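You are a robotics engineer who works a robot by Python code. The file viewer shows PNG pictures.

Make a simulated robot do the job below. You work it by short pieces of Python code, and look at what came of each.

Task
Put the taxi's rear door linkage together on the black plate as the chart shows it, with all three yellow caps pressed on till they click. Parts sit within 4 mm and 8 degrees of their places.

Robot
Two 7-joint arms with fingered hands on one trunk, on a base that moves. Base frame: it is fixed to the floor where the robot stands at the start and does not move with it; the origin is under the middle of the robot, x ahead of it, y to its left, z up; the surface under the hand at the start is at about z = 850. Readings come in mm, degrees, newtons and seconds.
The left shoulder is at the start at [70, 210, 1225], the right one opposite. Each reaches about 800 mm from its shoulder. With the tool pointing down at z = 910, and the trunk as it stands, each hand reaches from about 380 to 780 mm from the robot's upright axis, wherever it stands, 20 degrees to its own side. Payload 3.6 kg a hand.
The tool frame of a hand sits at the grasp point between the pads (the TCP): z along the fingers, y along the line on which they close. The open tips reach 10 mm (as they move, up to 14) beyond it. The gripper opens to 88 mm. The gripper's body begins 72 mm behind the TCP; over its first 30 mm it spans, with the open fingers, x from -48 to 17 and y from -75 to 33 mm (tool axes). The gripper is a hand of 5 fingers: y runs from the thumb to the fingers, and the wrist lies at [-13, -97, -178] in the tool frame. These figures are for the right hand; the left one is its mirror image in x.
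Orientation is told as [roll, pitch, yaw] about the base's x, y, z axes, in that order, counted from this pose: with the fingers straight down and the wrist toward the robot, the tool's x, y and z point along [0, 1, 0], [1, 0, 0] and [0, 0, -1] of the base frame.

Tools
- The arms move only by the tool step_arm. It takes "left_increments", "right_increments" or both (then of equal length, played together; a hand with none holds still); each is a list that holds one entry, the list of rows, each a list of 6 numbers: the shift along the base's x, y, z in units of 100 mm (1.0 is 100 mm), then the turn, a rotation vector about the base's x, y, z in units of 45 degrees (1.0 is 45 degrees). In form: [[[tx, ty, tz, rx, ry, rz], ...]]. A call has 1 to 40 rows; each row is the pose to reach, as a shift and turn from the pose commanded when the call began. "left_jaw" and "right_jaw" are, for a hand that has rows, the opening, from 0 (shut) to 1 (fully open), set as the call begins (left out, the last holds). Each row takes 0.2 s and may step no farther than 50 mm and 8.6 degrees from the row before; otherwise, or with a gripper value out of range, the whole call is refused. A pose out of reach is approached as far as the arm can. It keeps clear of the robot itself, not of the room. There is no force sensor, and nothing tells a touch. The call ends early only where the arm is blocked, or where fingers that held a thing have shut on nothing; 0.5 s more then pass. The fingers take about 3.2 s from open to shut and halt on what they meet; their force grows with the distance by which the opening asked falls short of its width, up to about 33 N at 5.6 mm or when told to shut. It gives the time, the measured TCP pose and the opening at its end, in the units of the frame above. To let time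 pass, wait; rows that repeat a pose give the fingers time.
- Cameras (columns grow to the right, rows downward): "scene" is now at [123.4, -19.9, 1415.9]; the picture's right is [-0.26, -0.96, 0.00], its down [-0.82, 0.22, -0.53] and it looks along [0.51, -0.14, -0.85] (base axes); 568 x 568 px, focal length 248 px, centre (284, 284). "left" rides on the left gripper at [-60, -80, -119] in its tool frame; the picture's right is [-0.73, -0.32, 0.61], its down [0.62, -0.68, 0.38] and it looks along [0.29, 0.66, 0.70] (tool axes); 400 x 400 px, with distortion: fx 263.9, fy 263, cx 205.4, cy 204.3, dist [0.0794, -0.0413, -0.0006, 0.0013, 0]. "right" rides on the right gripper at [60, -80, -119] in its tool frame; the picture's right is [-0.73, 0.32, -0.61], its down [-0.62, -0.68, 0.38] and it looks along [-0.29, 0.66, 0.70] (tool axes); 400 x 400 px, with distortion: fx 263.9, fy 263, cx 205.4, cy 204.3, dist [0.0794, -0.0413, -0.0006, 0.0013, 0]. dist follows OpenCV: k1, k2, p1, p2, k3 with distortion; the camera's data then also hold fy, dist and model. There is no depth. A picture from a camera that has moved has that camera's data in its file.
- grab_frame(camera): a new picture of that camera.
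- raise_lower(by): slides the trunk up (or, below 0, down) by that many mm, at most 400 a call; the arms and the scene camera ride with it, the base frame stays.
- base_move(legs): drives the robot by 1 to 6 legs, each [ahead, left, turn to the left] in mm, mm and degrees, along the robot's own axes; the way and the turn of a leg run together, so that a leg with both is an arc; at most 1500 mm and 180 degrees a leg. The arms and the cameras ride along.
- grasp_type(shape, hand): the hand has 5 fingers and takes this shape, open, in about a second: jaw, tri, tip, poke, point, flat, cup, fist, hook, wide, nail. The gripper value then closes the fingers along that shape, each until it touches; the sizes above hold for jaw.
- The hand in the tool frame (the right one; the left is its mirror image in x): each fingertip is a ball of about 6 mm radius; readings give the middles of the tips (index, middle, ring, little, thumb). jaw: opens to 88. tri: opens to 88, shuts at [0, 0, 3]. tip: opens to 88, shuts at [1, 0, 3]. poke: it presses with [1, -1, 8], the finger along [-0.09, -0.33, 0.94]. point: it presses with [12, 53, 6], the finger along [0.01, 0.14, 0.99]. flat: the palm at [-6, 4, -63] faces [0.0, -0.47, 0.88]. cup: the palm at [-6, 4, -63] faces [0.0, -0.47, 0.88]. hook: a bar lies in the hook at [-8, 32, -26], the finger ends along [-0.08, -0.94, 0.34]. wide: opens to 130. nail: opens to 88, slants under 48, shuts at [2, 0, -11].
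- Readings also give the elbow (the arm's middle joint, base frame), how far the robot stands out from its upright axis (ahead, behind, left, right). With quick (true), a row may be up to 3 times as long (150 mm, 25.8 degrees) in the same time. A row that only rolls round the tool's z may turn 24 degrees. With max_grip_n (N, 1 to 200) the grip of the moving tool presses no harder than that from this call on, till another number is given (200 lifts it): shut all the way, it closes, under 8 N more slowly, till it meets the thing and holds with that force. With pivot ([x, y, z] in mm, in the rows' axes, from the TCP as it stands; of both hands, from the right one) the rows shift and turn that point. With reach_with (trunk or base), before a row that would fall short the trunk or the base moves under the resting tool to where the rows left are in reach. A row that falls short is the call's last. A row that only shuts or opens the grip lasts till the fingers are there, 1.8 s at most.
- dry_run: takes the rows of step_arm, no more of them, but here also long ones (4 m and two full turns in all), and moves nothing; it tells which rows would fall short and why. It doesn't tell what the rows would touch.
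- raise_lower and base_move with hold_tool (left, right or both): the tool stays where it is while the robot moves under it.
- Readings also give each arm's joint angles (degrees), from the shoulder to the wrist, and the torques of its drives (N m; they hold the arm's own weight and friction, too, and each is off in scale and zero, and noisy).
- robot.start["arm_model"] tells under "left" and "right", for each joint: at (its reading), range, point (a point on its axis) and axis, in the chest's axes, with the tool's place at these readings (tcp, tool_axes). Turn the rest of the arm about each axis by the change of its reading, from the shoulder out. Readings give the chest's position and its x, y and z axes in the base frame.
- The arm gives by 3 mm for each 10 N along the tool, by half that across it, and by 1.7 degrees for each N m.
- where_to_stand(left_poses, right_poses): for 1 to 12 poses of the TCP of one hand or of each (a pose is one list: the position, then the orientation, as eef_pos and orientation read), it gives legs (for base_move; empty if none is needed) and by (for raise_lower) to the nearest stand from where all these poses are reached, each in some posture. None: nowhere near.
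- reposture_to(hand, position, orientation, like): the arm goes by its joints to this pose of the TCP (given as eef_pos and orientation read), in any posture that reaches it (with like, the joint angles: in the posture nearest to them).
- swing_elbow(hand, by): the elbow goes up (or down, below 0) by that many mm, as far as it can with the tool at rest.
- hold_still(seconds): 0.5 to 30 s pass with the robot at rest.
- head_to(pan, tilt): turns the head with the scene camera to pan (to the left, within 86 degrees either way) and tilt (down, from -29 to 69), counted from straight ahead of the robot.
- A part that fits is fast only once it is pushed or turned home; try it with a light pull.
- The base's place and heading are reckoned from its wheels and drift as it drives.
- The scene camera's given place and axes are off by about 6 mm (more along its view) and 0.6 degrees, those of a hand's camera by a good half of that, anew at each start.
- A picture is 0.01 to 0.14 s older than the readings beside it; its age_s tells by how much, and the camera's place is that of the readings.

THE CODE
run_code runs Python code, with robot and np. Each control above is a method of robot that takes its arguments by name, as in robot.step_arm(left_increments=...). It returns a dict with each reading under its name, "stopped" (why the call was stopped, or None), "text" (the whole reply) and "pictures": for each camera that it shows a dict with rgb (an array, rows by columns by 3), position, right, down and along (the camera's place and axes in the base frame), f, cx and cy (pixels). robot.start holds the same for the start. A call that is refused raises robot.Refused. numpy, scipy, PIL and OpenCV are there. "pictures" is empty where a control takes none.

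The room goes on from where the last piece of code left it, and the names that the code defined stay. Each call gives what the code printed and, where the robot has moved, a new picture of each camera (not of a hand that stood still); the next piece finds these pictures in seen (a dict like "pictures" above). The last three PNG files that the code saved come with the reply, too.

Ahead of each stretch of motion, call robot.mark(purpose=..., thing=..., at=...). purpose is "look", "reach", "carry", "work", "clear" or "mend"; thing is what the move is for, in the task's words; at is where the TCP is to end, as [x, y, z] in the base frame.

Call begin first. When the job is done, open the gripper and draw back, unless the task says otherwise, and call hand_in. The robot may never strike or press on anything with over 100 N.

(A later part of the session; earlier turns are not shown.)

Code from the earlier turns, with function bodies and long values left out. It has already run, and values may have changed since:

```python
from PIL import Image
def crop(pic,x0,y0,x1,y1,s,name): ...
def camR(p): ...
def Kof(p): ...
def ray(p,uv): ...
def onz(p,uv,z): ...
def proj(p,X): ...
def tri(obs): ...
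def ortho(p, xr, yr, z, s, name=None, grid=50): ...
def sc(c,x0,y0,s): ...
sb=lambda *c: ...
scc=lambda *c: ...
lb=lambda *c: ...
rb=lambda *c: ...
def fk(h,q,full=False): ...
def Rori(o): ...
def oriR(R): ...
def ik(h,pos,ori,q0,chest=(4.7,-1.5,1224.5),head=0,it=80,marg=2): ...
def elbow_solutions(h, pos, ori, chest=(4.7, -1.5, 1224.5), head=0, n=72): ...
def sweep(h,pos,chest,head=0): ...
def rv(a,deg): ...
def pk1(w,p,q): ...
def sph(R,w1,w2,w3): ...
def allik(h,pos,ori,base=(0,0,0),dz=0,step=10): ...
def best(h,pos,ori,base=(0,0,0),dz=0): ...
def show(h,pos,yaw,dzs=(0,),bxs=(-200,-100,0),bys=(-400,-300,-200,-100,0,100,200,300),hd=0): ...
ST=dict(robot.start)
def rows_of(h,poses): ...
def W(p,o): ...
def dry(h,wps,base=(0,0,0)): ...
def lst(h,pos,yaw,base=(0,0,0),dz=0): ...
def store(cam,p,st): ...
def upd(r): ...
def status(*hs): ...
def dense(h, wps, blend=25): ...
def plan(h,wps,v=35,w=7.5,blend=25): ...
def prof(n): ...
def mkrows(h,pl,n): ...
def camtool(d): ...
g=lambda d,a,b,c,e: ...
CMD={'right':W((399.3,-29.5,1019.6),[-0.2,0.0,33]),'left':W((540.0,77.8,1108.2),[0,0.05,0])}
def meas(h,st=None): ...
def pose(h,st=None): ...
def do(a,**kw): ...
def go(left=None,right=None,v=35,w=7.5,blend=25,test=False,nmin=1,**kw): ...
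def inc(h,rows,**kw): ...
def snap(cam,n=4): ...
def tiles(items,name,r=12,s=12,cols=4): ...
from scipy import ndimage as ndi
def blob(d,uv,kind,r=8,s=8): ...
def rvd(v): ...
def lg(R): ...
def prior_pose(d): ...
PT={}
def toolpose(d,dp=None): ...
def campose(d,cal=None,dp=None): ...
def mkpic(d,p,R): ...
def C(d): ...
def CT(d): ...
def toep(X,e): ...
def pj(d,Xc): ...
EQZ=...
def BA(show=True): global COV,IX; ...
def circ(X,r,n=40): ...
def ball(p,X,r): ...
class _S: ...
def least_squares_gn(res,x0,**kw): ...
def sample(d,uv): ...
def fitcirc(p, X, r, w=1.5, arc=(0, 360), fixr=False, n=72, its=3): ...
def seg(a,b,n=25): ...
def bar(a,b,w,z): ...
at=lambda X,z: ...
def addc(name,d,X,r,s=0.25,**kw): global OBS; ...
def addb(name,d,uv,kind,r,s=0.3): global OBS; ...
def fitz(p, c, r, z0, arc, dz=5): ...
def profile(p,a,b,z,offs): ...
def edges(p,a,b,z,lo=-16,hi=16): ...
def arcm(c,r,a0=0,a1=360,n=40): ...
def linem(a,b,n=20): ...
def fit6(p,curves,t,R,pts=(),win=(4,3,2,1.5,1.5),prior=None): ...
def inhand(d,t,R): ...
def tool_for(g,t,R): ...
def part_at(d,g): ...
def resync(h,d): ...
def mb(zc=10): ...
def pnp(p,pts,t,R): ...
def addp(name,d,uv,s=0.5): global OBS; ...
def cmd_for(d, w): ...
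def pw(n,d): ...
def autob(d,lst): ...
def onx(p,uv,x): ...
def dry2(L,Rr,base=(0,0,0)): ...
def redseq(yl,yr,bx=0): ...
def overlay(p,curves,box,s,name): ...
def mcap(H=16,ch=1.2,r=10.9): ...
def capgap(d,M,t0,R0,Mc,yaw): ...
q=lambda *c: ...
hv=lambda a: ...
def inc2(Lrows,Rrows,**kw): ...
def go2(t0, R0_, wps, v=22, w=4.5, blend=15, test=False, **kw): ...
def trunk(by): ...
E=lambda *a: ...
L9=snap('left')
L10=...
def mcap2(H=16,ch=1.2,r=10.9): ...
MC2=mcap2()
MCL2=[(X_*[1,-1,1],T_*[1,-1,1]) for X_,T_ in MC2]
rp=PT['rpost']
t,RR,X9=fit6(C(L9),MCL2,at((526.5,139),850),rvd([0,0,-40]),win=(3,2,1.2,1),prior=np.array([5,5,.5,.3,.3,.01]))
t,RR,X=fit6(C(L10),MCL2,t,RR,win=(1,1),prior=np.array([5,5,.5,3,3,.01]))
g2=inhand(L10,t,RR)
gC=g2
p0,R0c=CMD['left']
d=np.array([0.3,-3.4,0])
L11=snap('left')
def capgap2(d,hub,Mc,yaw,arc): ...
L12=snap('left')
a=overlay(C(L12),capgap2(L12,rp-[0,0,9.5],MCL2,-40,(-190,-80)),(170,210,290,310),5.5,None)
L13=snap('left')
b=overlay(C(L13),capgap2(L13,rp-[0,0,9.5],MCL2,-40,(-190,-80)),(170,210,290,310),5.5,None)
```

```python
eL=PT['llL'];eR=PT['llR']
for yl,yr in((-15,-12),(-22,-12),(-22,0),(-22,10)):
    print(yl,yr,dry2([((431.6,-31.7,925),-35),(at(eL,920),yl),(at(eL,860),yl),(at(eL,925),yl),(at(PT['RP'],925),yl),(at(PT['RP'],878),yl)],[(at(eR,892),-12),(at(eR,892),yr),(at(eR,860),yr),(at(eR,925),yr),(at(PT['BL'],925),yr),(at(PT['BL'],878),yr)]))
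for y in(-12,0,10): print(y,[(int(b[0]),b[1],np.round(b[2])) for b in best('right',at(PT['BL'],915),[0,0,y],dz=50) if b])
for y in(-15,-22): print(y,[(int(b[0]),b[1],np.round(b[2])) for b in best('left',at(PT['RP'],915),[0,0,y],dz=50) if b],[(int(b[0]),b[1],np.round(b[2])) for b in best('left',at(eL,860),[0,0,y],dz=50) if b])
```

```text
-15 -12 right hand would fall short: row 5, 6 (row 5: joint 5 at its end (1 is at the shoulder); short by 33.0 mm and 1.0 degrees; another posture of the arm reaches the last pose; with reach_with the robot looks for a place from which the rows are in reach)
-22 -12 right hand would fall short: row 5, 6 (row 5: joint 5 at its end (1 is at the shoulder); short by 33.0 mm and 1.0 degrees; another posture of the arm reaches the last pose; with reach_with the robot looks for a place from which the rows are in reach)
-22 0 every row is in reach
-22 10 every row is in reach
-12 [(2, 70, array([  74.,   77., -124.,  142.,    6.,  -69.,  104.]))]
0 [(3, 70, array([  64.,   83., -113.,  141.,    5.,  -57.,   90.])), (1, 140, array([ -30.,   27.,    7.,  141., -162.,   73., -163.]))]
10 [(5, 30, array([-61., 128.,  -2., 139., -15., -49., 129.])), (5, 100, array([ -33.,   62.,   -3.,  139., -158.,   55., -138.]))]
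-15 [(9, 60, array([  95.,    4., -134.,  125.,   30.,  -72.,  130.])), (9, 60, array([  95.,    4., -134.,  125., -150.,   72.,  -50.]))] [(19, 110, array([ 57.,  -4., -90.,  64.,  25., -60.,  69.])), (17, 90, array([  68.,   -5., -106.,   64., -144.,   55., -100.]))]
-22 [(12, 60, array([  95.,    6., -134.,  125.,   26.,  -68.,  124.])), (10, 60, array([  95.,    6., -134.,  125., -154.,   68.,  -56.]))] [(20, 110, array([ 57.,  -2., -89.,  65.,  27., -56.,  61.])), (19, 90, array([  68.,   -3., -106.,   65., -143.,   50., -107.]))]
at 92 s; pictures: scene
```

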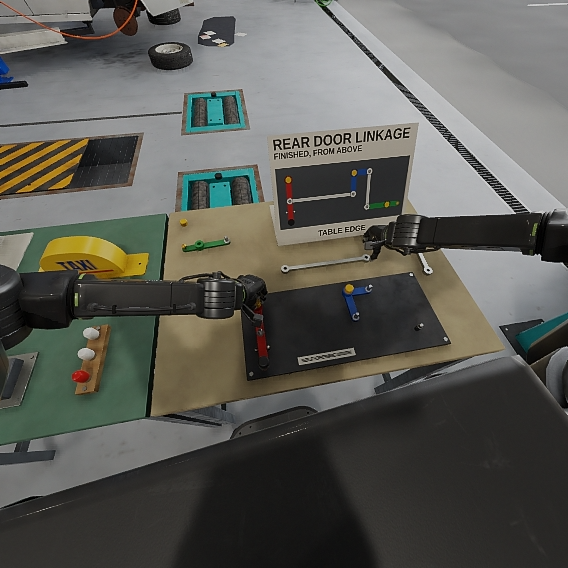

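```python
robot.mark(purpose='clear',thing='yellow cap',at=[431.6,-31.7,922])
r=inc('left',[[0,0,0]],left_jaw=0.44)
robot.mark(purpose='reach',thing='long link',at=[float(eL[0]),float(eL[1]),860])
r=go(left=[W((431.6,-31.7,922),-38),W(at(eL,922)+[0.8,-0.6,0],-22),W(at(eL,888)+[0.8,-0.6,0],-22)],v=30,blend=15)
L14=snap('left');R39=snap('right');S11=snap('scene')
it=[addc('llL',L14,PT['llL'],5.2,w=1.5),addc('llR',R39,PT['llR'],5.2,w=1.2)]
allp=np.array([PT[n] for n in('scrFL','scrFR','cap2','llL','llR','slF','slN','BS','BL','RP','ghub','gpin','gball')])
overlay(C(L14),[circ(eL,12),allp],(0,0,400,400),2.8,'a.png')
print(toolpose(L14)[0]-CMD['left'][0],toolpose(R39)[0]-CMD['right'][0])
go(left=[W(at(eL,860),-22),W(at(eL,925),-22),W(at(PT['RP'],922),-22),W(at(PT['RP'],875),-22)],right=[W(at(eR,860),12),W(at(eR,925),12),W(at(PT['BL'],922),12),W(at(PT['BL'],875),12)],v=18,blend=10,test=True)
```

```text
left cmd [431.6 -31.7 892. ] [  0.   0. -40.] meas-cmd [-1.1  1.7  1.1] [-0.   0.1  0.1]
left [430.5, -30.0, 893.1] [-0.1, 0.1, -39.9] w 39.3 q [75.0, 24.0, -112.5, 109.7, 27.9, -51.3, 72.9] 
   tq [7.76, -0.82, 8.09, 1.38, -0.46, 0.16, 0.0] tips [[-7.9, 25.0, 3.3], [8.2, 25.1, 4.1], [20.8, -5.6, -47.3], [30.0, -7.0, -51.4], [0.7, -27.2, 1.6]]
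t 93.3 chest [4.0, -2.0, 1274.2] base [0.3, -1.1, 0.1]
rows 9
left cmd [ 535.6 -135.8  888. ] [  0.   0. -22.] meas-cmd [-1.5  0.4  0.3] [ 0.2  0.  -0. ]
left [534.1, -135.4, 888.3] [0.2, 0.1, -22.0] w 39.2 q [71.9, -1.8, -105.7, 70.7, 39.1, -53.8, 73.7] 
   tq [8.88, -2.24, 7.78, 0.63, -0.48, 0.24, -0.05] tips [[-7.9, 25.0, 3.3], [8.2, 25.1, 4.1], [20.8, -5.6, -47.3], [31.3, -7.2, -52.2], [-0.7, -25.4, 2.3]]
t 95.9 chest [3.9, -2.2, 1274.9] base [0.3, -1.1, 0.1]
pic 66 left 95.9
pic 67 right 95.9
pic 68 scene 95.9
llL 66 [ 535.5 -135.8  862.2] 5.34 0.07
llR 67 [ 511.4 -383.9  862.1] 5.18 0.05
[-0.2  0.1  0.1] [-1.1 -0.5 -0.6]
NOT MOVED 23 every row is in reach
left fingertips at the last pose, as now bent (base frame): [[375.0, -39.0, 873.0], [381.0, -24.0, 872.0], [357.0, 0.0, 923.0], [360.0, 9.0, 928.0], [331.0, -12.0, 874.0]]
right fingertips at the last pose, as now bent (base frame): [[358.0, -257.0, 873.0], [362.0, -273.0, 873.0], [333.0, -292.0, 923.0], [334.0, -302.0, 928.0], [308.0, -276.0, 872.0]]
at 96 s; pictures: scene, left, a.png
```

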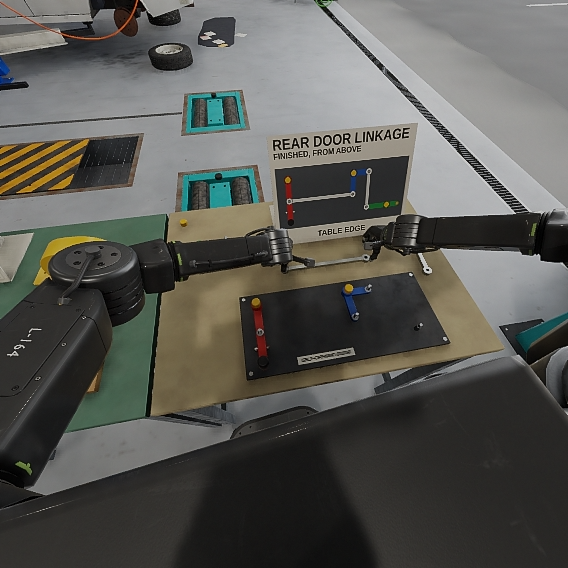

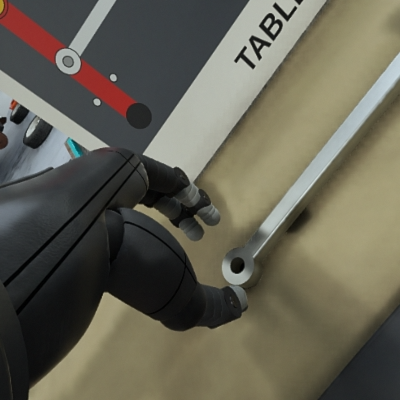

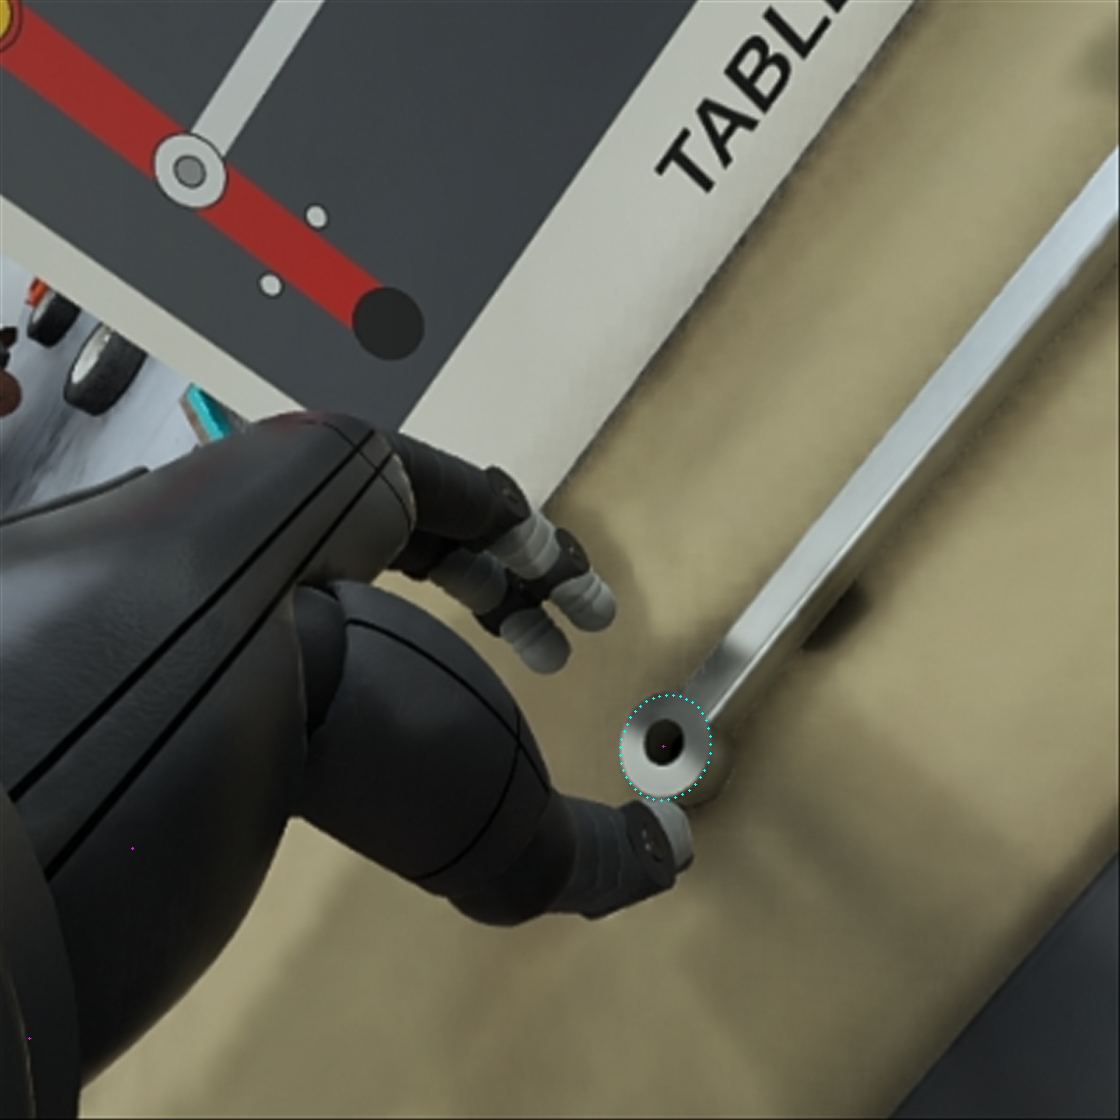

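```python
r=go(left=[W(at(eL,859.2)+[0.9,-0.6,0]-0.7*hv(-22),-22)],right=[W(at(eR,860.2)+[0.7,0.3,0]-0.7*hv(12),12)],v=12,w=6)
L15=snap('left');R40=snap('right')
print(fitcirc(C(L15),eL,5.25,w=1.5),toolpose(L15)[0]);print(fitcirc(C(R40),eR,5.25,w=1.5),toolpose(R40)[0])
Image.fromarray(np.hstack([overlay(C(L15),[circ(eL,12)],(140,170,290,320),4.5,None),overlay(C(R40),[circ(eR,12)],(130,180,280,330),4.5,None)])).save('a.png')
```

```text
rows 6
left cmd [ 535.1 -135.5  859.2] [  0.   0. -22.] meas-cmd [-0.1  0.4  0.9] [ 0.1 -0.2 -0.1]
right cmd [ 511.6 -384.   860.2] [ 0.  0. 12.] meas-cmd [-0.1 -1.2 -0.9] [ 0.1 -0.3 -0. ]
left [535.0, -135.1, 860.1] [0.2, -0.1, -22.1] w 39.2 q [61.7, -1.7, -95.6, 66.2, 30.4, -55.0, 65.8] 
   tq [8.39, -2.16, 7.15, 1.46, -0.44, 0.23, 0.02] tips [[-7.9, 25.0, 3.3], [8.2, 25.1, 4.1], [20.8, -5.6, -47.3], [31.3, -7.2, -52.2], [-0.7, -25.4, 2.3]]
right [511.5, -385.2, 859.3] [0.0, -0.3, 12.0] w 40.3 q [80.0, 66.9, -122.2, 89.6, -130.1, 14.7, -134.9] 
   tq [7.99, 2.74, 5.47, 0.2, 0.04, -0.39, -0.02] tips [[8.9, 25.9, 2.7], [-7.8, 26.6, 3.9], [-21.1, -5.6, -47.2], [-30.7, -7.5, -52.4], [-0.4, -27.0, 3.5]]
t 97.8 chest [4.4, -1.7, 1273.8] base [0.3, -1.1, 0.1]
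pic 69 left 97.8
pic 70 right 97.8
(array([ 534.3, -136.2,  862.2]), np.float64(5.375317737619386), 0.07461765067335815) [ 534.9 -135.5  859.4]
(array([ 511. , -384.6,  862.1]), np.float64(5.315318900487081), 0.06958844481117848) [ 511.6 -384.6  859.4]
at 98 s; pictures: scene, right, left, a.png
```

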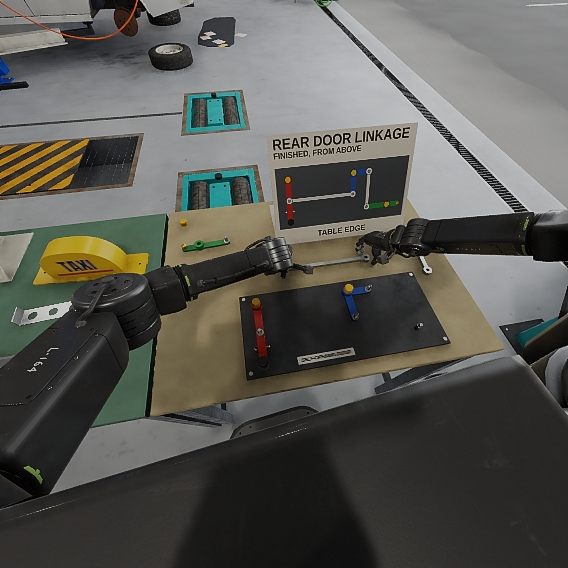

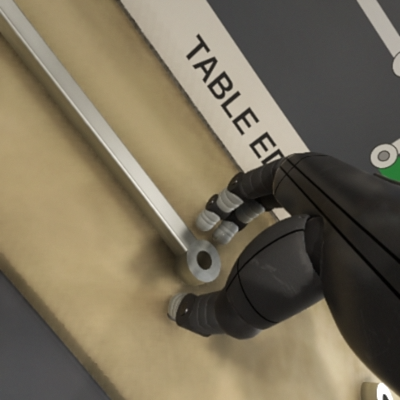

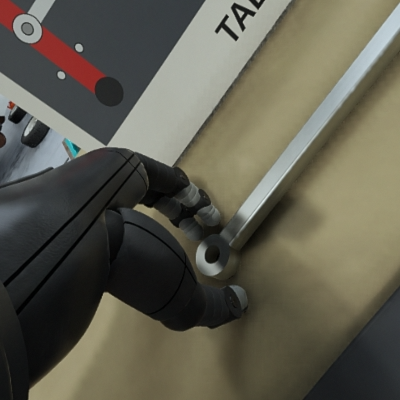

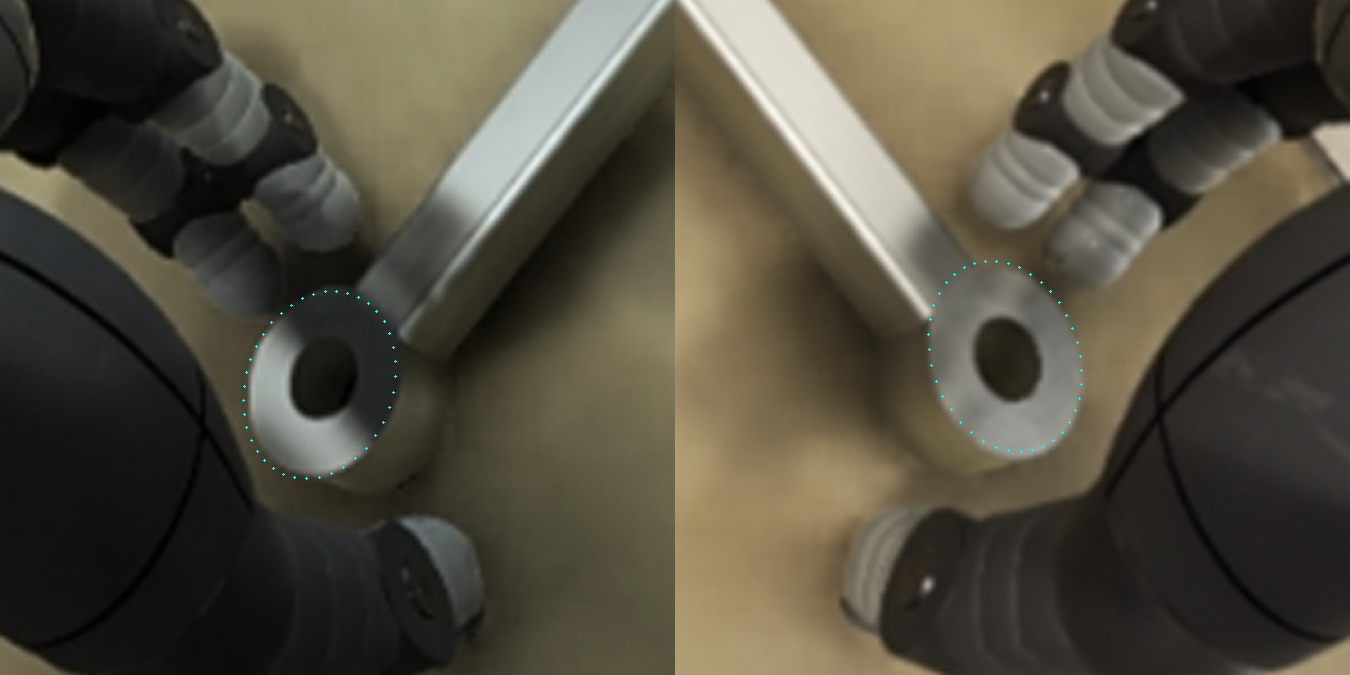

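```python
addc('llL',L15,eL,5.25,w=1.5);addc('llR',R40,eR,5.25,w=1.5)
r=inc2([[0,0,0]],[[0,0,0]],left_jaw=0.0,right_jaw=0.0,max_grip_n=14)
L16=snap('left');R41=snap('right')
robot.mark(purpose='carry',thing='long link',at=[356.2,-22.7,879])
if min(ST['left_gripper_width'],ST['right_gripper_width'])>12 and max(ST['left_gripper_width'],ST['right_gripper_width'])<22:
    up=[[0,0,3],[0,0,9],[0,0,15]]; r=inc2(up,up)
L17=snap('left');R42=snap('right')
Image.fromarray(np.vstack([np.hstack([overlay(C(a),[circ(eL+[0,0,z],12)],(140,190,290,310),4.5,None),overlay(C(b),[circ(eR+[0,0,z],12)],(130,195,280,315),4.5,None)]) for a,b,z in((L16,R41,0),(L17,R42,15))])).save('a.png')
```

```text
llL 69 [ 534.3 -136.2  862.2] 5.38 0.07
llR 70 [ 511.  -384.6  862.1] 5.32 0.07
left cmd [ 535.1 -135.5  859.2] [  0.   0. -22.] meas-cmd [0.1 0.9 0.6] [ 0.3 -0.1 -0. ]
right cmd [ 511.6 -384.   860.2] [ 0.  0. 12.] meas-cmd [-0.6 -1.7 -0.9] [-0.  -0.3 -0.1]
left [535.2, -134.6, 859.8] [0.3, 0.0, -22.0] w 16.3 q [61.7, -1.7, -95.6, 66.2, 30.3, -55.0, 65.8] 
   tq [8.76, -3.32, 7.41, 2.27, -0.36, 0.52, 0.09] tips [[-7.8, 14.0, 2.8], [7.0, 12.1, 3.6], [19.5, -6.4, -52.1], [30.9, -7.7, -55.4], [-0.1, -15.0, 1.5]]
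right [511.0, -385.7, 859.3] [-0.1, -0.3, 11.9] w 16.4 q [79.8, 67.1, -122.0, 89.8, -130.4, 14.8, -134.7] 
   tq [7.98, 2.07, 5.83, 1.11, 0.1, -0.57, 0.04] tips [[7.3, 13.3, 2.4], [-8.6, 12.2, 3.2], [-21.2, -5.6, -51.0], [-29.9, -6.7, -56.3], [-0.6, -16.2, 2.6]]
t 99.9 chest [4.5, -1.8, 1273.7] base [0.3, -1.1, 0.1]
pic 71 left 99.9
pic 72 right 99.9
left cmd [ 535.1 -135.5  874.2] [  0.   0. -22.] meas-cmd [-1.2  2.   0.2] [ 0.3 -0.  -0. ]
right cmd [ 511.6 -384.   875.2] [ 0.  0. 12.] meas-cmd [-0.5 -1.2  0. ] [-0.  -0.4 -0. ]
left [533.9, -133.5, 874.4] [0.3, 0.1, -22.0] w 16.0 q [60.6, -0.6, -91.4, 69.0, 29.1, -58.3, 63.3] 
   tq [9.06, -3.18, 7.88, 2.58, -0.3, 0.63, 0.02] tips [[-7.8, 14.0, 2.8], [7.0, 12.1, 3.6], [20.6, -3.6, -54.6], [31.8, -4.6, -59.0], [-0.1, -15.0, 1.5]]
right [511.1, -385.2, 875.2] [-0.1, -0.4, 12.0] w 15.0 q [83.4, 68.5, -123.7, 92.0, -127.5, 16.3, -137.3] 
   tq [8.97, 1.38, 5.82, 1.11, 0.24, -0.74, -0.02] tips [[7.4, 12.1, 3.8], [-6.6, 11.0, 3.3], [-21.4, -3.9, -55.4], [-31.1, -4.9, -58.3], [-0.6, -16.2, 2.6]]
t 101.1 chest [4.6, -1.9, 1273.7] base [0.3, -1.1, 0.1]
pic 73 left 101.1
pic 74 right 101.1
at 101 s; pictures: scene, right, left, a.png
```

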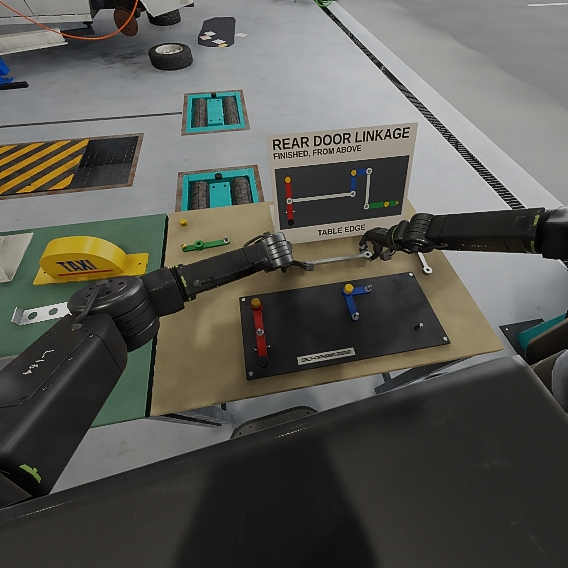

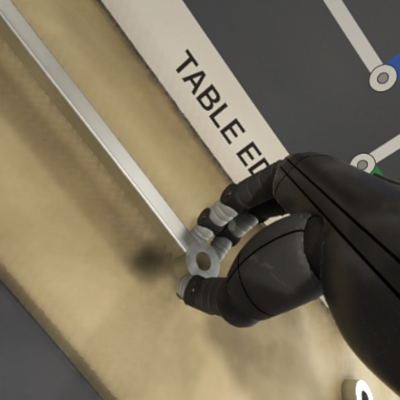

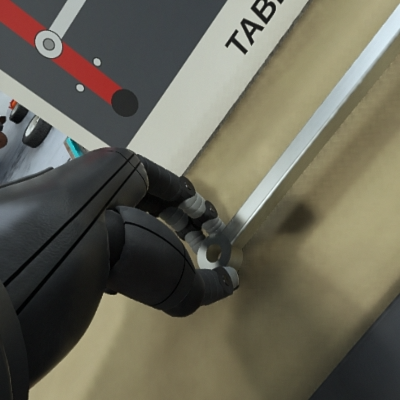

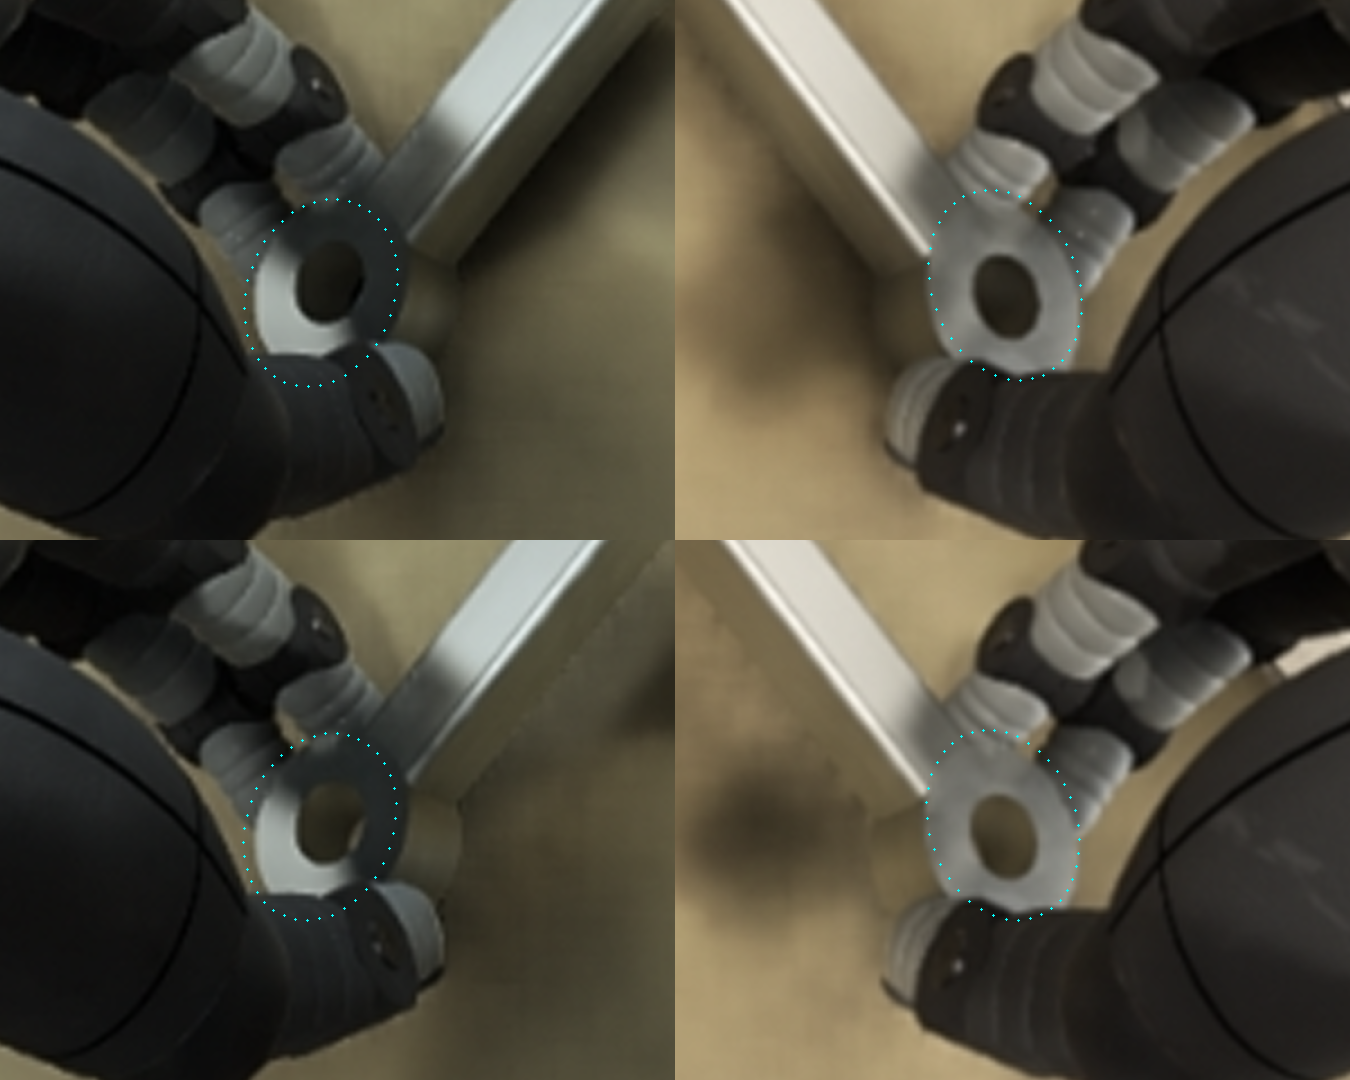

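```python
hl=fitcirc(C(L16),eL,5.3,w=2,its=5)[0];hr=fitcirc(C(R41),eR,5.3,w=2,its=5)[0]
gl=inhand(L16,hl,np.eye(3));gr=inhand(R41,hr,np.eye(3)); print(hl,hr,gl[0],gr[0])
mid=(hl+hr)/2+[0,0,15]; hd0=np.degrees(np.arctan2(*(hr-hl)[1::-1])); hd1=np.degrees(np.arctan2(*(PT['BL']-PT['RP'])[1::-1])); mid1=(PT['BL']+PT['RP'])/2
r=go2(mid,rvd([0,0,hd0]),[(at(mid,922),rvd([0,0,hd0])),(at(mid1,923),rvd([0,0,hd1]))],v=20,blend=20)
if r:
    L18=snap('left');R43=snap('right');S12=snap('scene')
    allp=np.array([PT[n] for n in('scrFL','scrFR','scrNL','scrNR','slF','slN','stopL','stopR','ghub','gpin','gball')])
    pins=np.r_[circ(PT['RP'],3.4),circ(PT['BL'],3.4),circ(PT['BS'],3.4)]
    overlay(C(L18),[circ(part_at(L18,gl)[0],5.3),pins,allp],(0,0,400,400),2.8,'a.png');overlay(C(R43),[circ(part_at(R43,gr)[0],5.3),pins,allp],(0,0,400,400),2.8,'b.png')
```

```text
[ 534.  -136.9  862.2] [ 510.  -385.1  862.1] [-2.  -0.2 -3. ] [ 0.1 -1.3 -2.7]
rows 14
left cmd [357.2 -20.9 920. ] [  0.    0.  -21.4] meas-cmd [-0.2  0.1  1.7] [ 0.4  0.2 -0.1]
right cmd [ 336.4 -269.6  921. ] [ 0.   0.  12.6] meas-cmd [ 0.6 -0.1 -0. ] [-0.1 -0.   0.1]
left [357.0, -20.8, 921.7] [0.3, 0.3, -21.5] w 15.9 q [76.2, 20.3, -115.7, 126.4, 22.9, -79.0, 100.6] 
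   tq [7.26, -2.12, 8.5, 2.11, -0.88, 0.67, 0.14] tips [[-7.8, 14.0, 2.8], [7.0, 12.1, 3.6], [20.6, -3.6, -54.6], [30.9, -5.3, -59.7], [-0.1, -15.0, 1.5]]
right [337.0, -269.7, 921.0] [-0.1, 0.0, 12.7] w 14.1 q [-22.3, 82.0, -19.9, 139.7, -163.6, 47.6, -117.8] 
   tq [2.8, 7.0, 4.46, 4.79, 0.08, -0.91, 0.06] tips [[7.7, 11.6, 2.5], [-7.1, 12.0, 2.8], [-21.4, -3.9, -55.4], [-31.1, -4.9, -58.3], [-0.6, -16.2, 2.6]]
t 105.8 chest [2.1, -0.5, 1273.9] base [0.3, -1.1, 0.1]
pic 75 left 105.8
pic 76 right 105.8
pic 77 scene 105.8
at 106 s; pictures: scene, right, left, a.png, b.png
```

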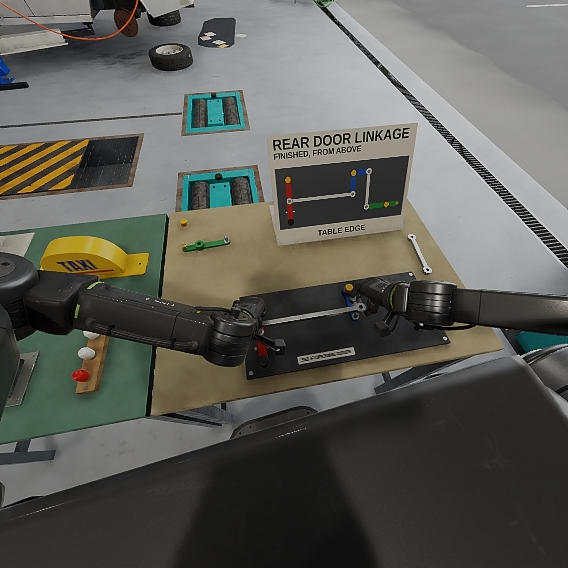

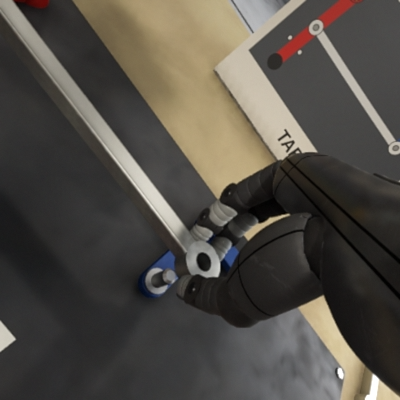

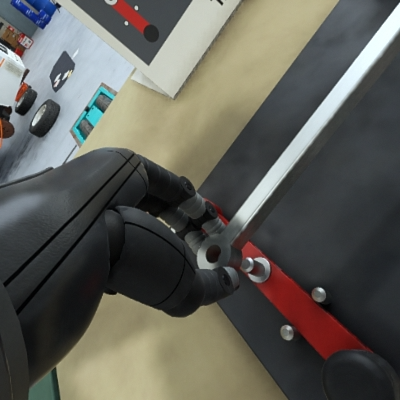

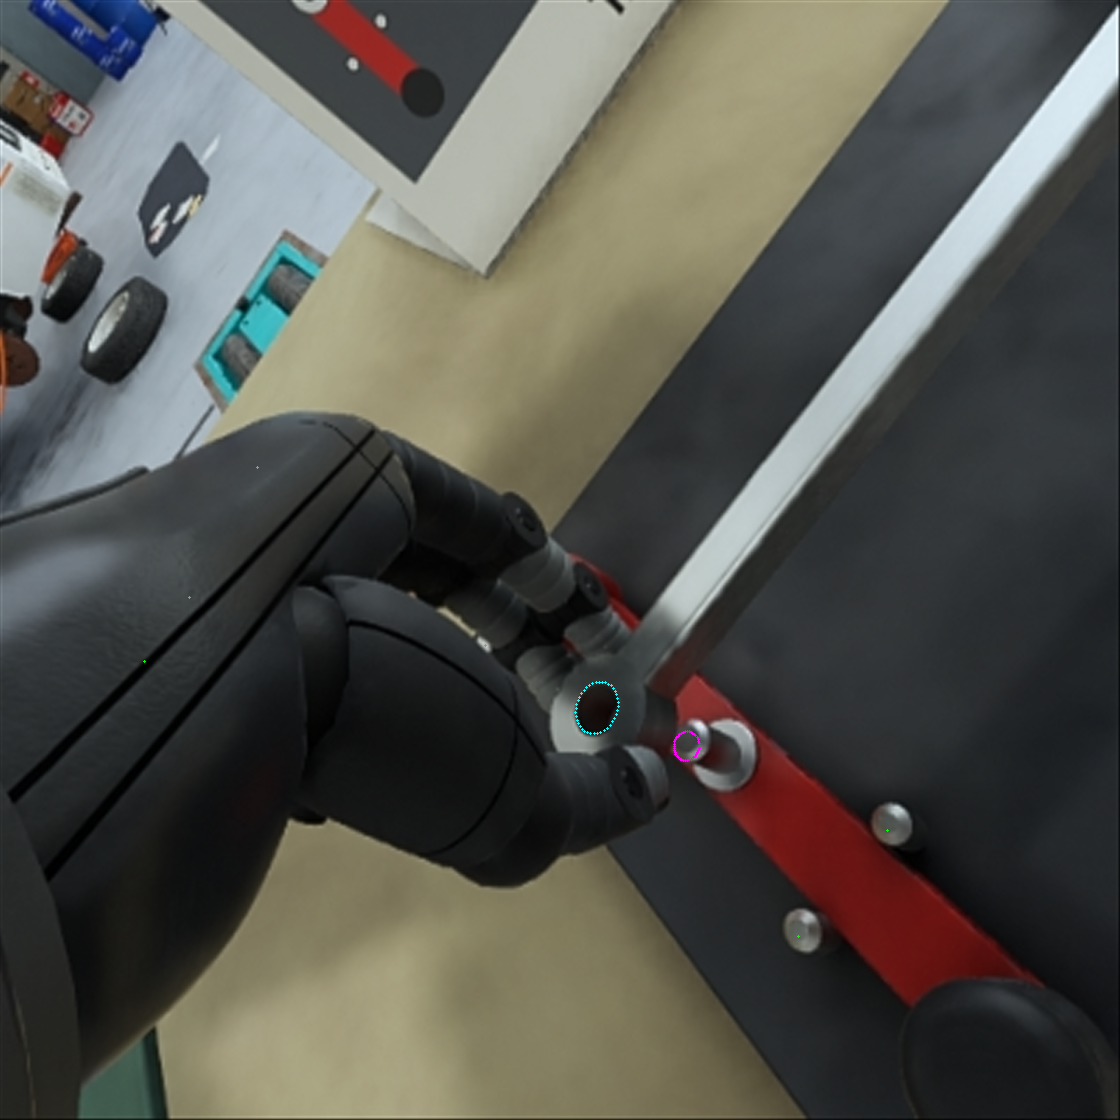

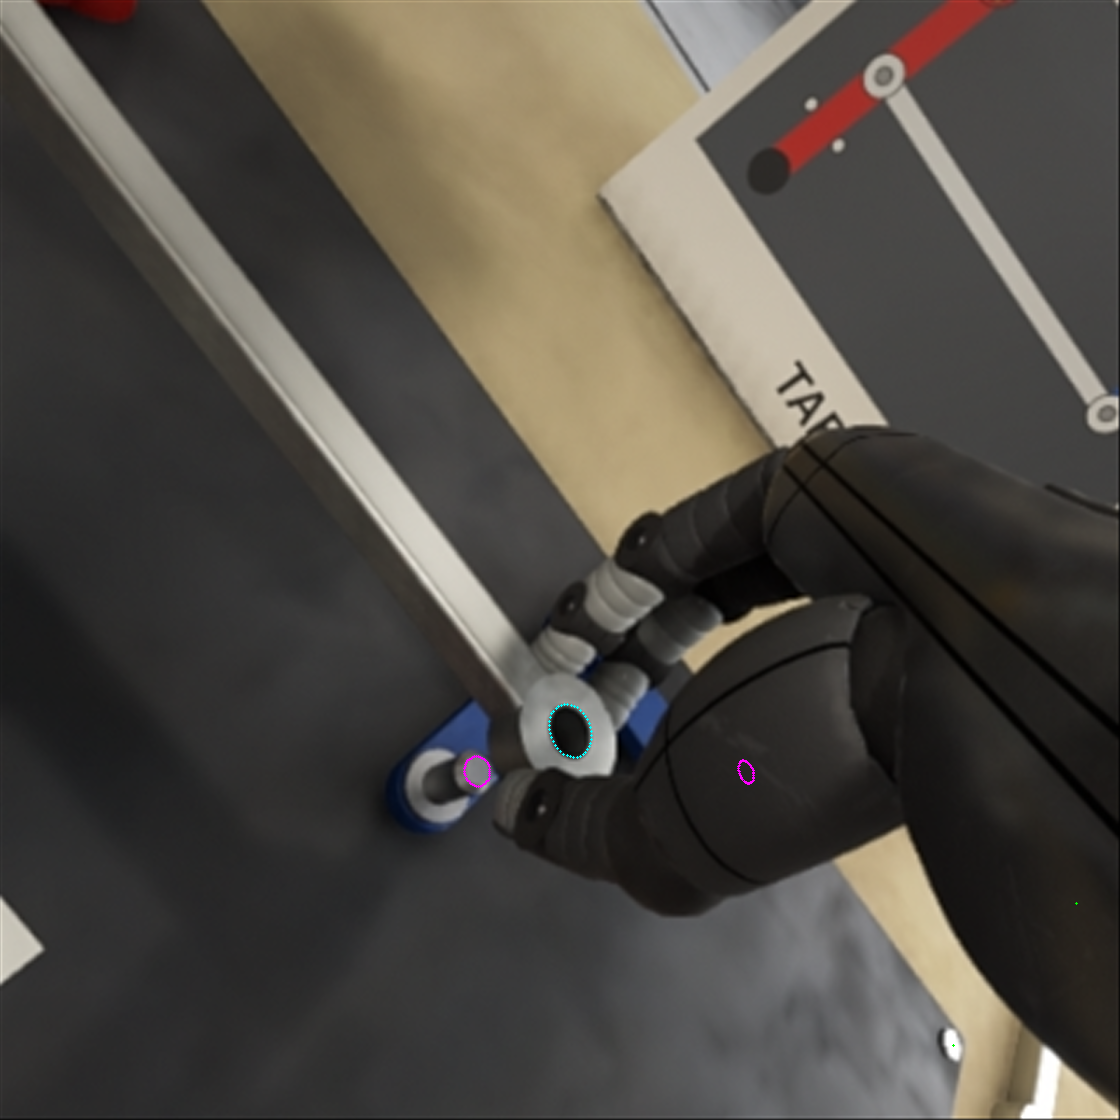

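```python
it=[addp('stopR',L18,q(888.5,824)),addp('stopL',L18,q(799.5,930)),addc('RP2',L18,onz(C(L18),q(689,740),887.3),3.4,w=.5,fixr=True),addc('BL',R43,PT['BL'],3.4,w=.5,fixr=True)]+autob(R43,[('scrFR','bright',9)])
EQZ[4].append('RP2')
BA(show=['RP','RP2','BL'])
def eye(d,g,pin):
    p=C(d); h=fitcirc(p,part_at(d,g)[0],5.3,w=1.5,its=4); a=fitcirc(p,pin,3.4,w=.5,fixr=True); b=fitcirc(p,pin-[0,0,18.2],9,w=1.2)
    print(d['cam'],'hole',h[0],round(h[1],2),'pin',a[0],'collar',b[0],round(b[1],2),'pin-hole',a[0]-h[0],'tool-cmd',toolpose(d)[0]-d['cmd'][d['cam']][0])
    return h[0],a[0],[circ(h[0],h[1]),circ(a[0],3.4),circ(b[0],b[1]),circ(h[0]-[0,0,12],12)]
hl,pL,cl=eye(L18,gl,PT['RP2']);hr,pR,cr=eye(R43,gr,PT['BL'])
print(np.linalg.norm((hl-hr)[:2]),np.linalg.norm(pL-pR))
Image.fromarray(np.hstack([overlay(C(L18),cl,(185,220,285,300),7,None),overlay(C(R43),cr,(130,225,230,305),7,None)])).save('a.png')
tiles(it,'b.png',r=12,s=8,cols=5)
```

```text
RP2 75 [357.  -24.1 887.3] 3.4 0.05
BL 76 [ 334.9 -270.3  887.3] 3.4 0.05
cost 83.9 dof 240
scene [-1.29  1.85  6.14 -0.21  0.19 -0.34] [1.32 2.15 1.82 0.17 0.11 0.07]
left [-2.92 -1.47 -0.2  -0.27  0.47  0.06] [1.27 0.85 1.45 0.09 0.11 0.08]
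right [-1.09 -2.33  1.87  0.33  0.09  0.05] [1.2  0.84 1.43 0.06 0.07 0.05]
BL [ 334.9 -270.5  887.1] [0.3 0.4 2. ]
RP [356.3 -22.6 887.1] [0.4 0.4 2. ]
RP2 [356.8 -23.  887.1] [0.5 0.4 2. ]
big []
left hole [355.6 -21.3 923.7] 5.31 pin [357.  -23.  887.1] collar [356.9 -23.2 868.9] 8.99 pin-hole [  1.4  -1.7 -36.7] tool-cmd [-0.3  0.5  0.7]
right hole [ 334.6 -269.9  923.7] 5.18 pin [ 334.9 -270.5  887.1] collar [ 335.  -270.6  868.9] 8.98 pin-hole [  0.4  -0.5 -36.6] tool-cmd [-0.1  0.  -0.1]
249.47111940514128 248.40681684316516
at 106 s; pictures: a.png, b.png
```

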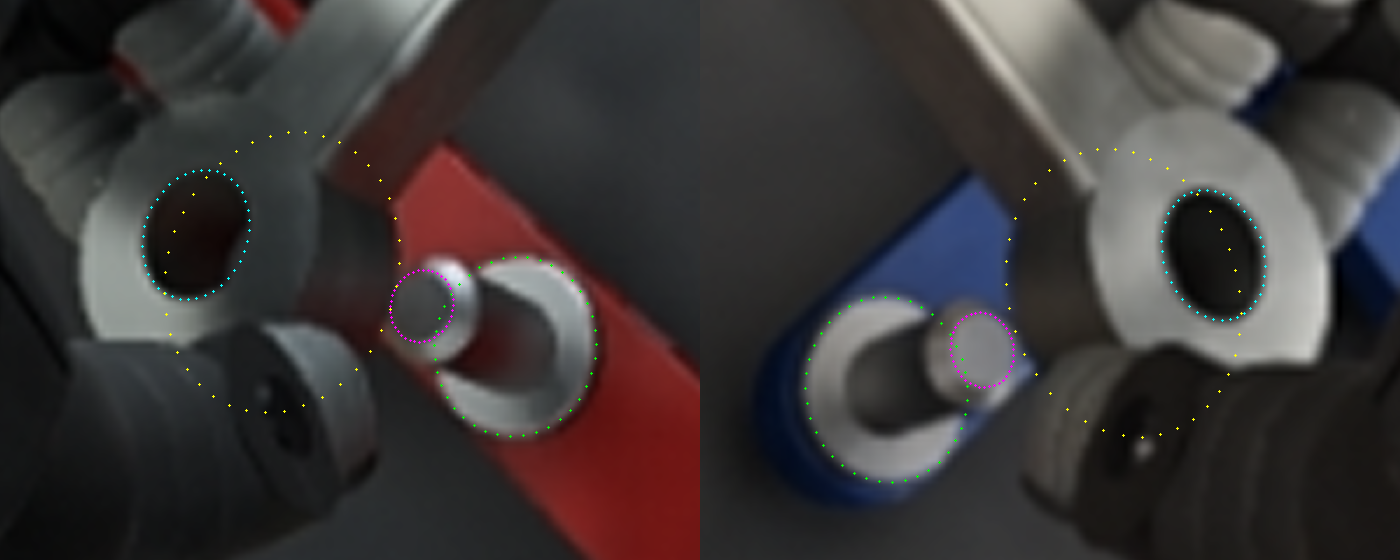

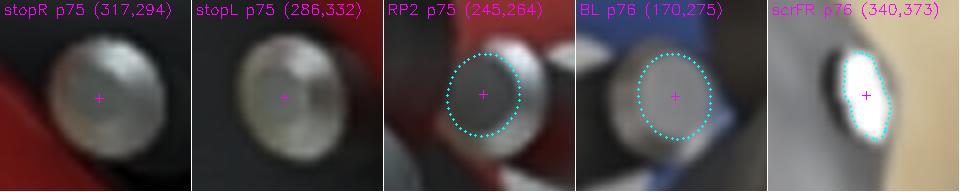

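```python
Lr=[[0.7,-0.4,-4],[1.4,-0.7,-11],[1.4,-0.7,-17],[1.4,-0.7,-20],[1.4,-0.7,-22],[1.4,-0.8,-23],[1.4,-1.3,-23.3],[1.4,-1.7,-23.6],[1.4,-1.7,-25],[1.4,-1.7,-27],[1.4,-1.7,-29]]
Rr=[[0.2,-0.4,-5],[0.4,-0.7,-13],[0.4,-0.7,-20],[0.4,-0.7,-24],[0.4,-0.7,-26],[0.4,-0.8,-27.5],[0.4,-1.3,-28.5],[0.4,-1.7,-29],[0.4,-1.7,-29],[0.4,-1.7,-29],[0.4,-1.7,-29]]
r=inc2(Lr,Rr)
L19=snap('left');R44=snap('right');L19['contact']=R44['contact']=True
def eye2(d,g,pin,arc):
    p=C(d); h=fitcirc(p,part_at(d,g)[0],5.3,w=1.5,its=4); b=fitcirc(p,pin-[0,0,18.2],9,w=1.8,arc=arc,fixr=True,its=4)
    print(d['cam'],'hole',h[0],round(h[1],2),'collar',b[0],'collar-hole',b[0]-h[0],'tool-cmd',toolpose(d)[0]-d['cmd'][d['cam']][0])
    return [circ(h[0],h[1]),arcm(b[0],9,*arc)[0]]
Image.fromarray(np.hstack([overlay(C(L19),eye2(L19,gl,PT['RP2'],(190,270)),(185,215,285,295),7,None),overlay(C(R44),eye2(R44,gr,PT['BL'],(110,190)),(135,225,235,305),7,None)])).save('a.png')
```

```text
left cmd [358.6 -22.6 891. ] [  0.    0.  -21.4] meas-cmd [-0.9  0.4  1.6] [ 0.4  0.2 -0.1]
right cmd [ 336.8 -271.3  892. ] [ 0.   0.  12.6] meas-cmd [ 0.3 -1.   1.9] [-0.2  0.1  0.1]
left [357.7, -22.2, 892.6] [0.3, 0.3, -21.5] w 15.9 q [76.1, 17.7, -120.8, 122.3, 20.1, -75.5, 104.5] 
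   tq [6.63, -2.16, 8.63, 1.73, -1.1, 0.57, 0.15] tips [[-7.8, 14.0, 2.8], [7.0, 12.1, 3.6], [20.6, -3.6, -54.6], [30.9, -5.3, -59.7], [-0.1, -15.0, 1.5]]
right [337.1, -272.3, 893.9] [-0.2, 0.1, 12.7] w 14.1 q [-26.1, 72.1, -16.6, 135.0, -163.7, 47.2, -127.6] 
   tq [2.5, 6.27, 4.16, 5.26, 0.14, -1.04, 0.13] tips [[7.7, 11.6, 2.5], [-6.4, 10.9, 3.8], [-21.4, -3.9, -55.4], [-31.1, -4.9, -58.3], [1.2, -16.8, 2.1]]
t 108.4 chest [2.0, -0.4, 1274.4] base [0.3, -1.1, 0.1]
pic 78 left 108.4
pic 79 right 108.4
left hole [357.3 -23.  895.1] 5.31 collar [356.8 -22.  868.9] collar-hole [ -0.5   1.  -26.3] tool-cmd [-0.1  0.6  1.1]
right hole [ 334.9 -272.4  895.8] 5.19 collar [ 335.2 -272.4  868.9] collar-hole [  0.3   0.  -26.9] tool-cmd [-0.1 -1.1  1. ]
at 108 s; pictures: scene, right, left, a.png
```

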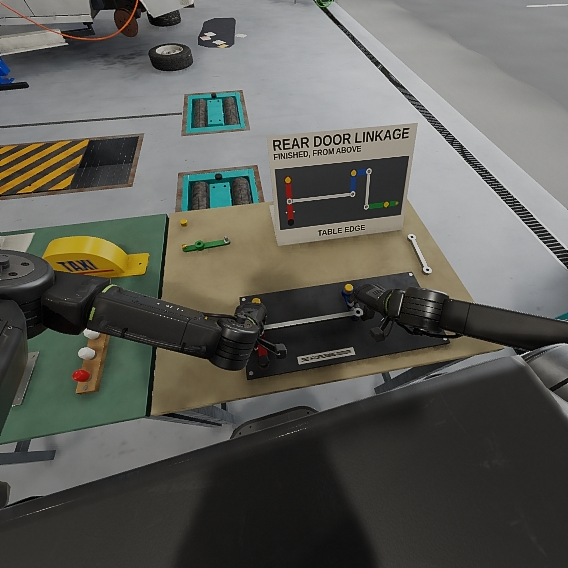

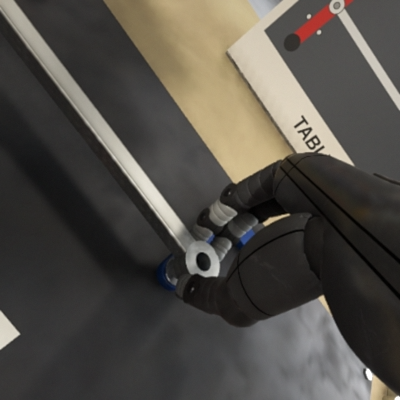

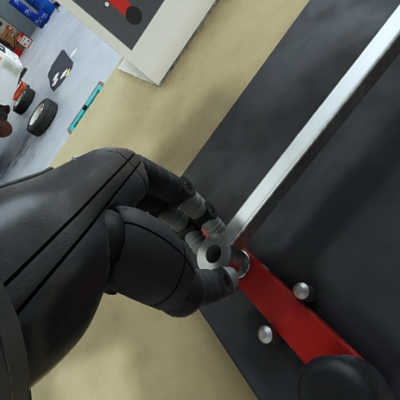

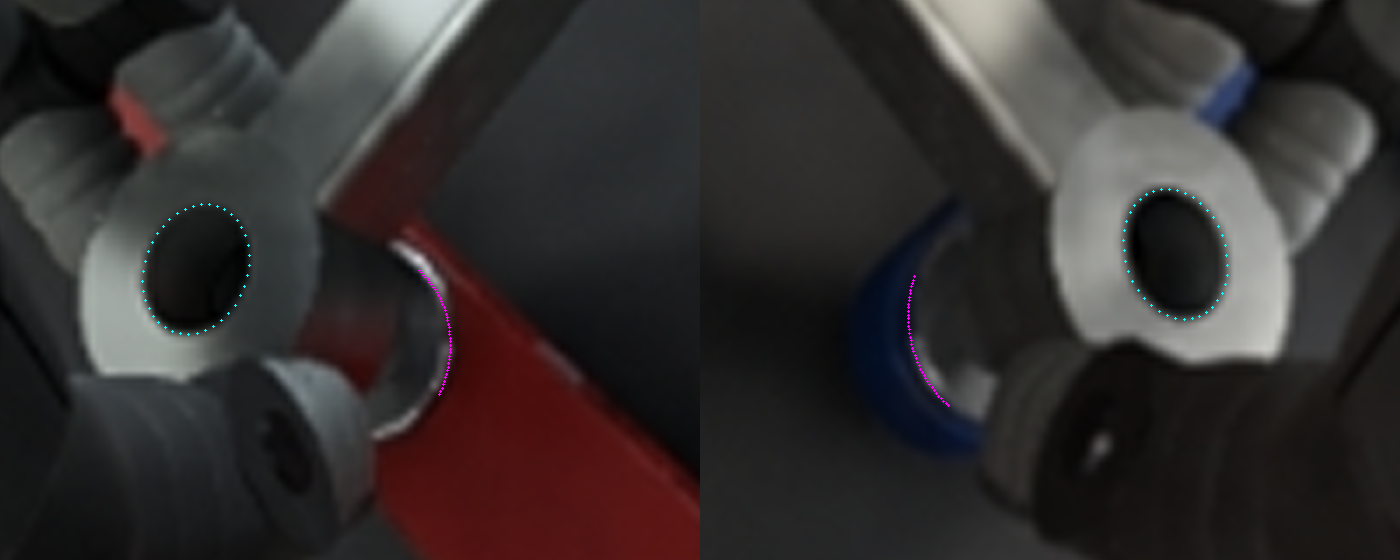

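```python
dn=[[0,0.1,-2],[0,0.2,-5],[0,0.2,-8],[0,0.2,-11],[0,0.2,-13.5],[0,0.2,-15]]
r=inc2(dn,dn)
L20=snap('left');R45=snap('right');L20['contact']=R45['contact']=True
Image.fromarray(np.hstack([overlay(C(L20),[],(175,205,285,295),6,None),overlay(C(R45),[],(135,215,245,305),6,None)])).save('a.png')
print(part_at(L20,gl)[0],part_at(R45,gr)[0])
```

```text
left cmd [358.6 -22.4 876. ] [  0.    0.  -21.4] meas-cmd [-2.1  1.4  3.7] [ 0.4  0.1 -0.1]
right cmd [ 336.8 -271.1  877. ] [ 0.   0.  12.6] meas-cmd [ 0.  -0.2  3.5] [-0.1 -0.1  0.2]
left [356.5, -21.0, 879.7] [0.3, 0.2, -21.5] w 16.0 q [74.5, 17.5, -121.6, 120.5, 18.2, -74.5, 104.7] 
   tq [5.66, -1.91, 6.74, 1.67, -0.4, 0.85, 0.09] tips [[-7.8, 14.0, 2.8], [7.0, 12.1, 3.6], [20.6, -3.6, -54.6], [30.9, -5.3, -59.7], [-1.0, -15.9, 1.6]]
right [336.8, -271.3, 880.5] [-0.1, -0.1, 12.8] w 14.1 q [-26.4, 68.2, -16.4, 132.9, -164.2, 46.7, -131.2] 
   tq [1.43, 5.85, 2.72, 4.0, 0.54, -0.76, 0.06] tips [[7.7, 11.6, 2.5], [-8.1, 10.1, 2.7], [-21.4, -3.9, -55.4], [-31.1, -4.9, -58.3], [0.8, -16.8, 2.1]]
t 110.0 chest [1.7, -1.2, 1274.6] base [0.3, -1.1, 0.1]
pic 80 left 110.0
pic 81 right 110.0
[356.  -23.6 881.7] [ 335.3 -271.1  882.1]
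at 110 s; pictures: scene, right, left, a.png
```

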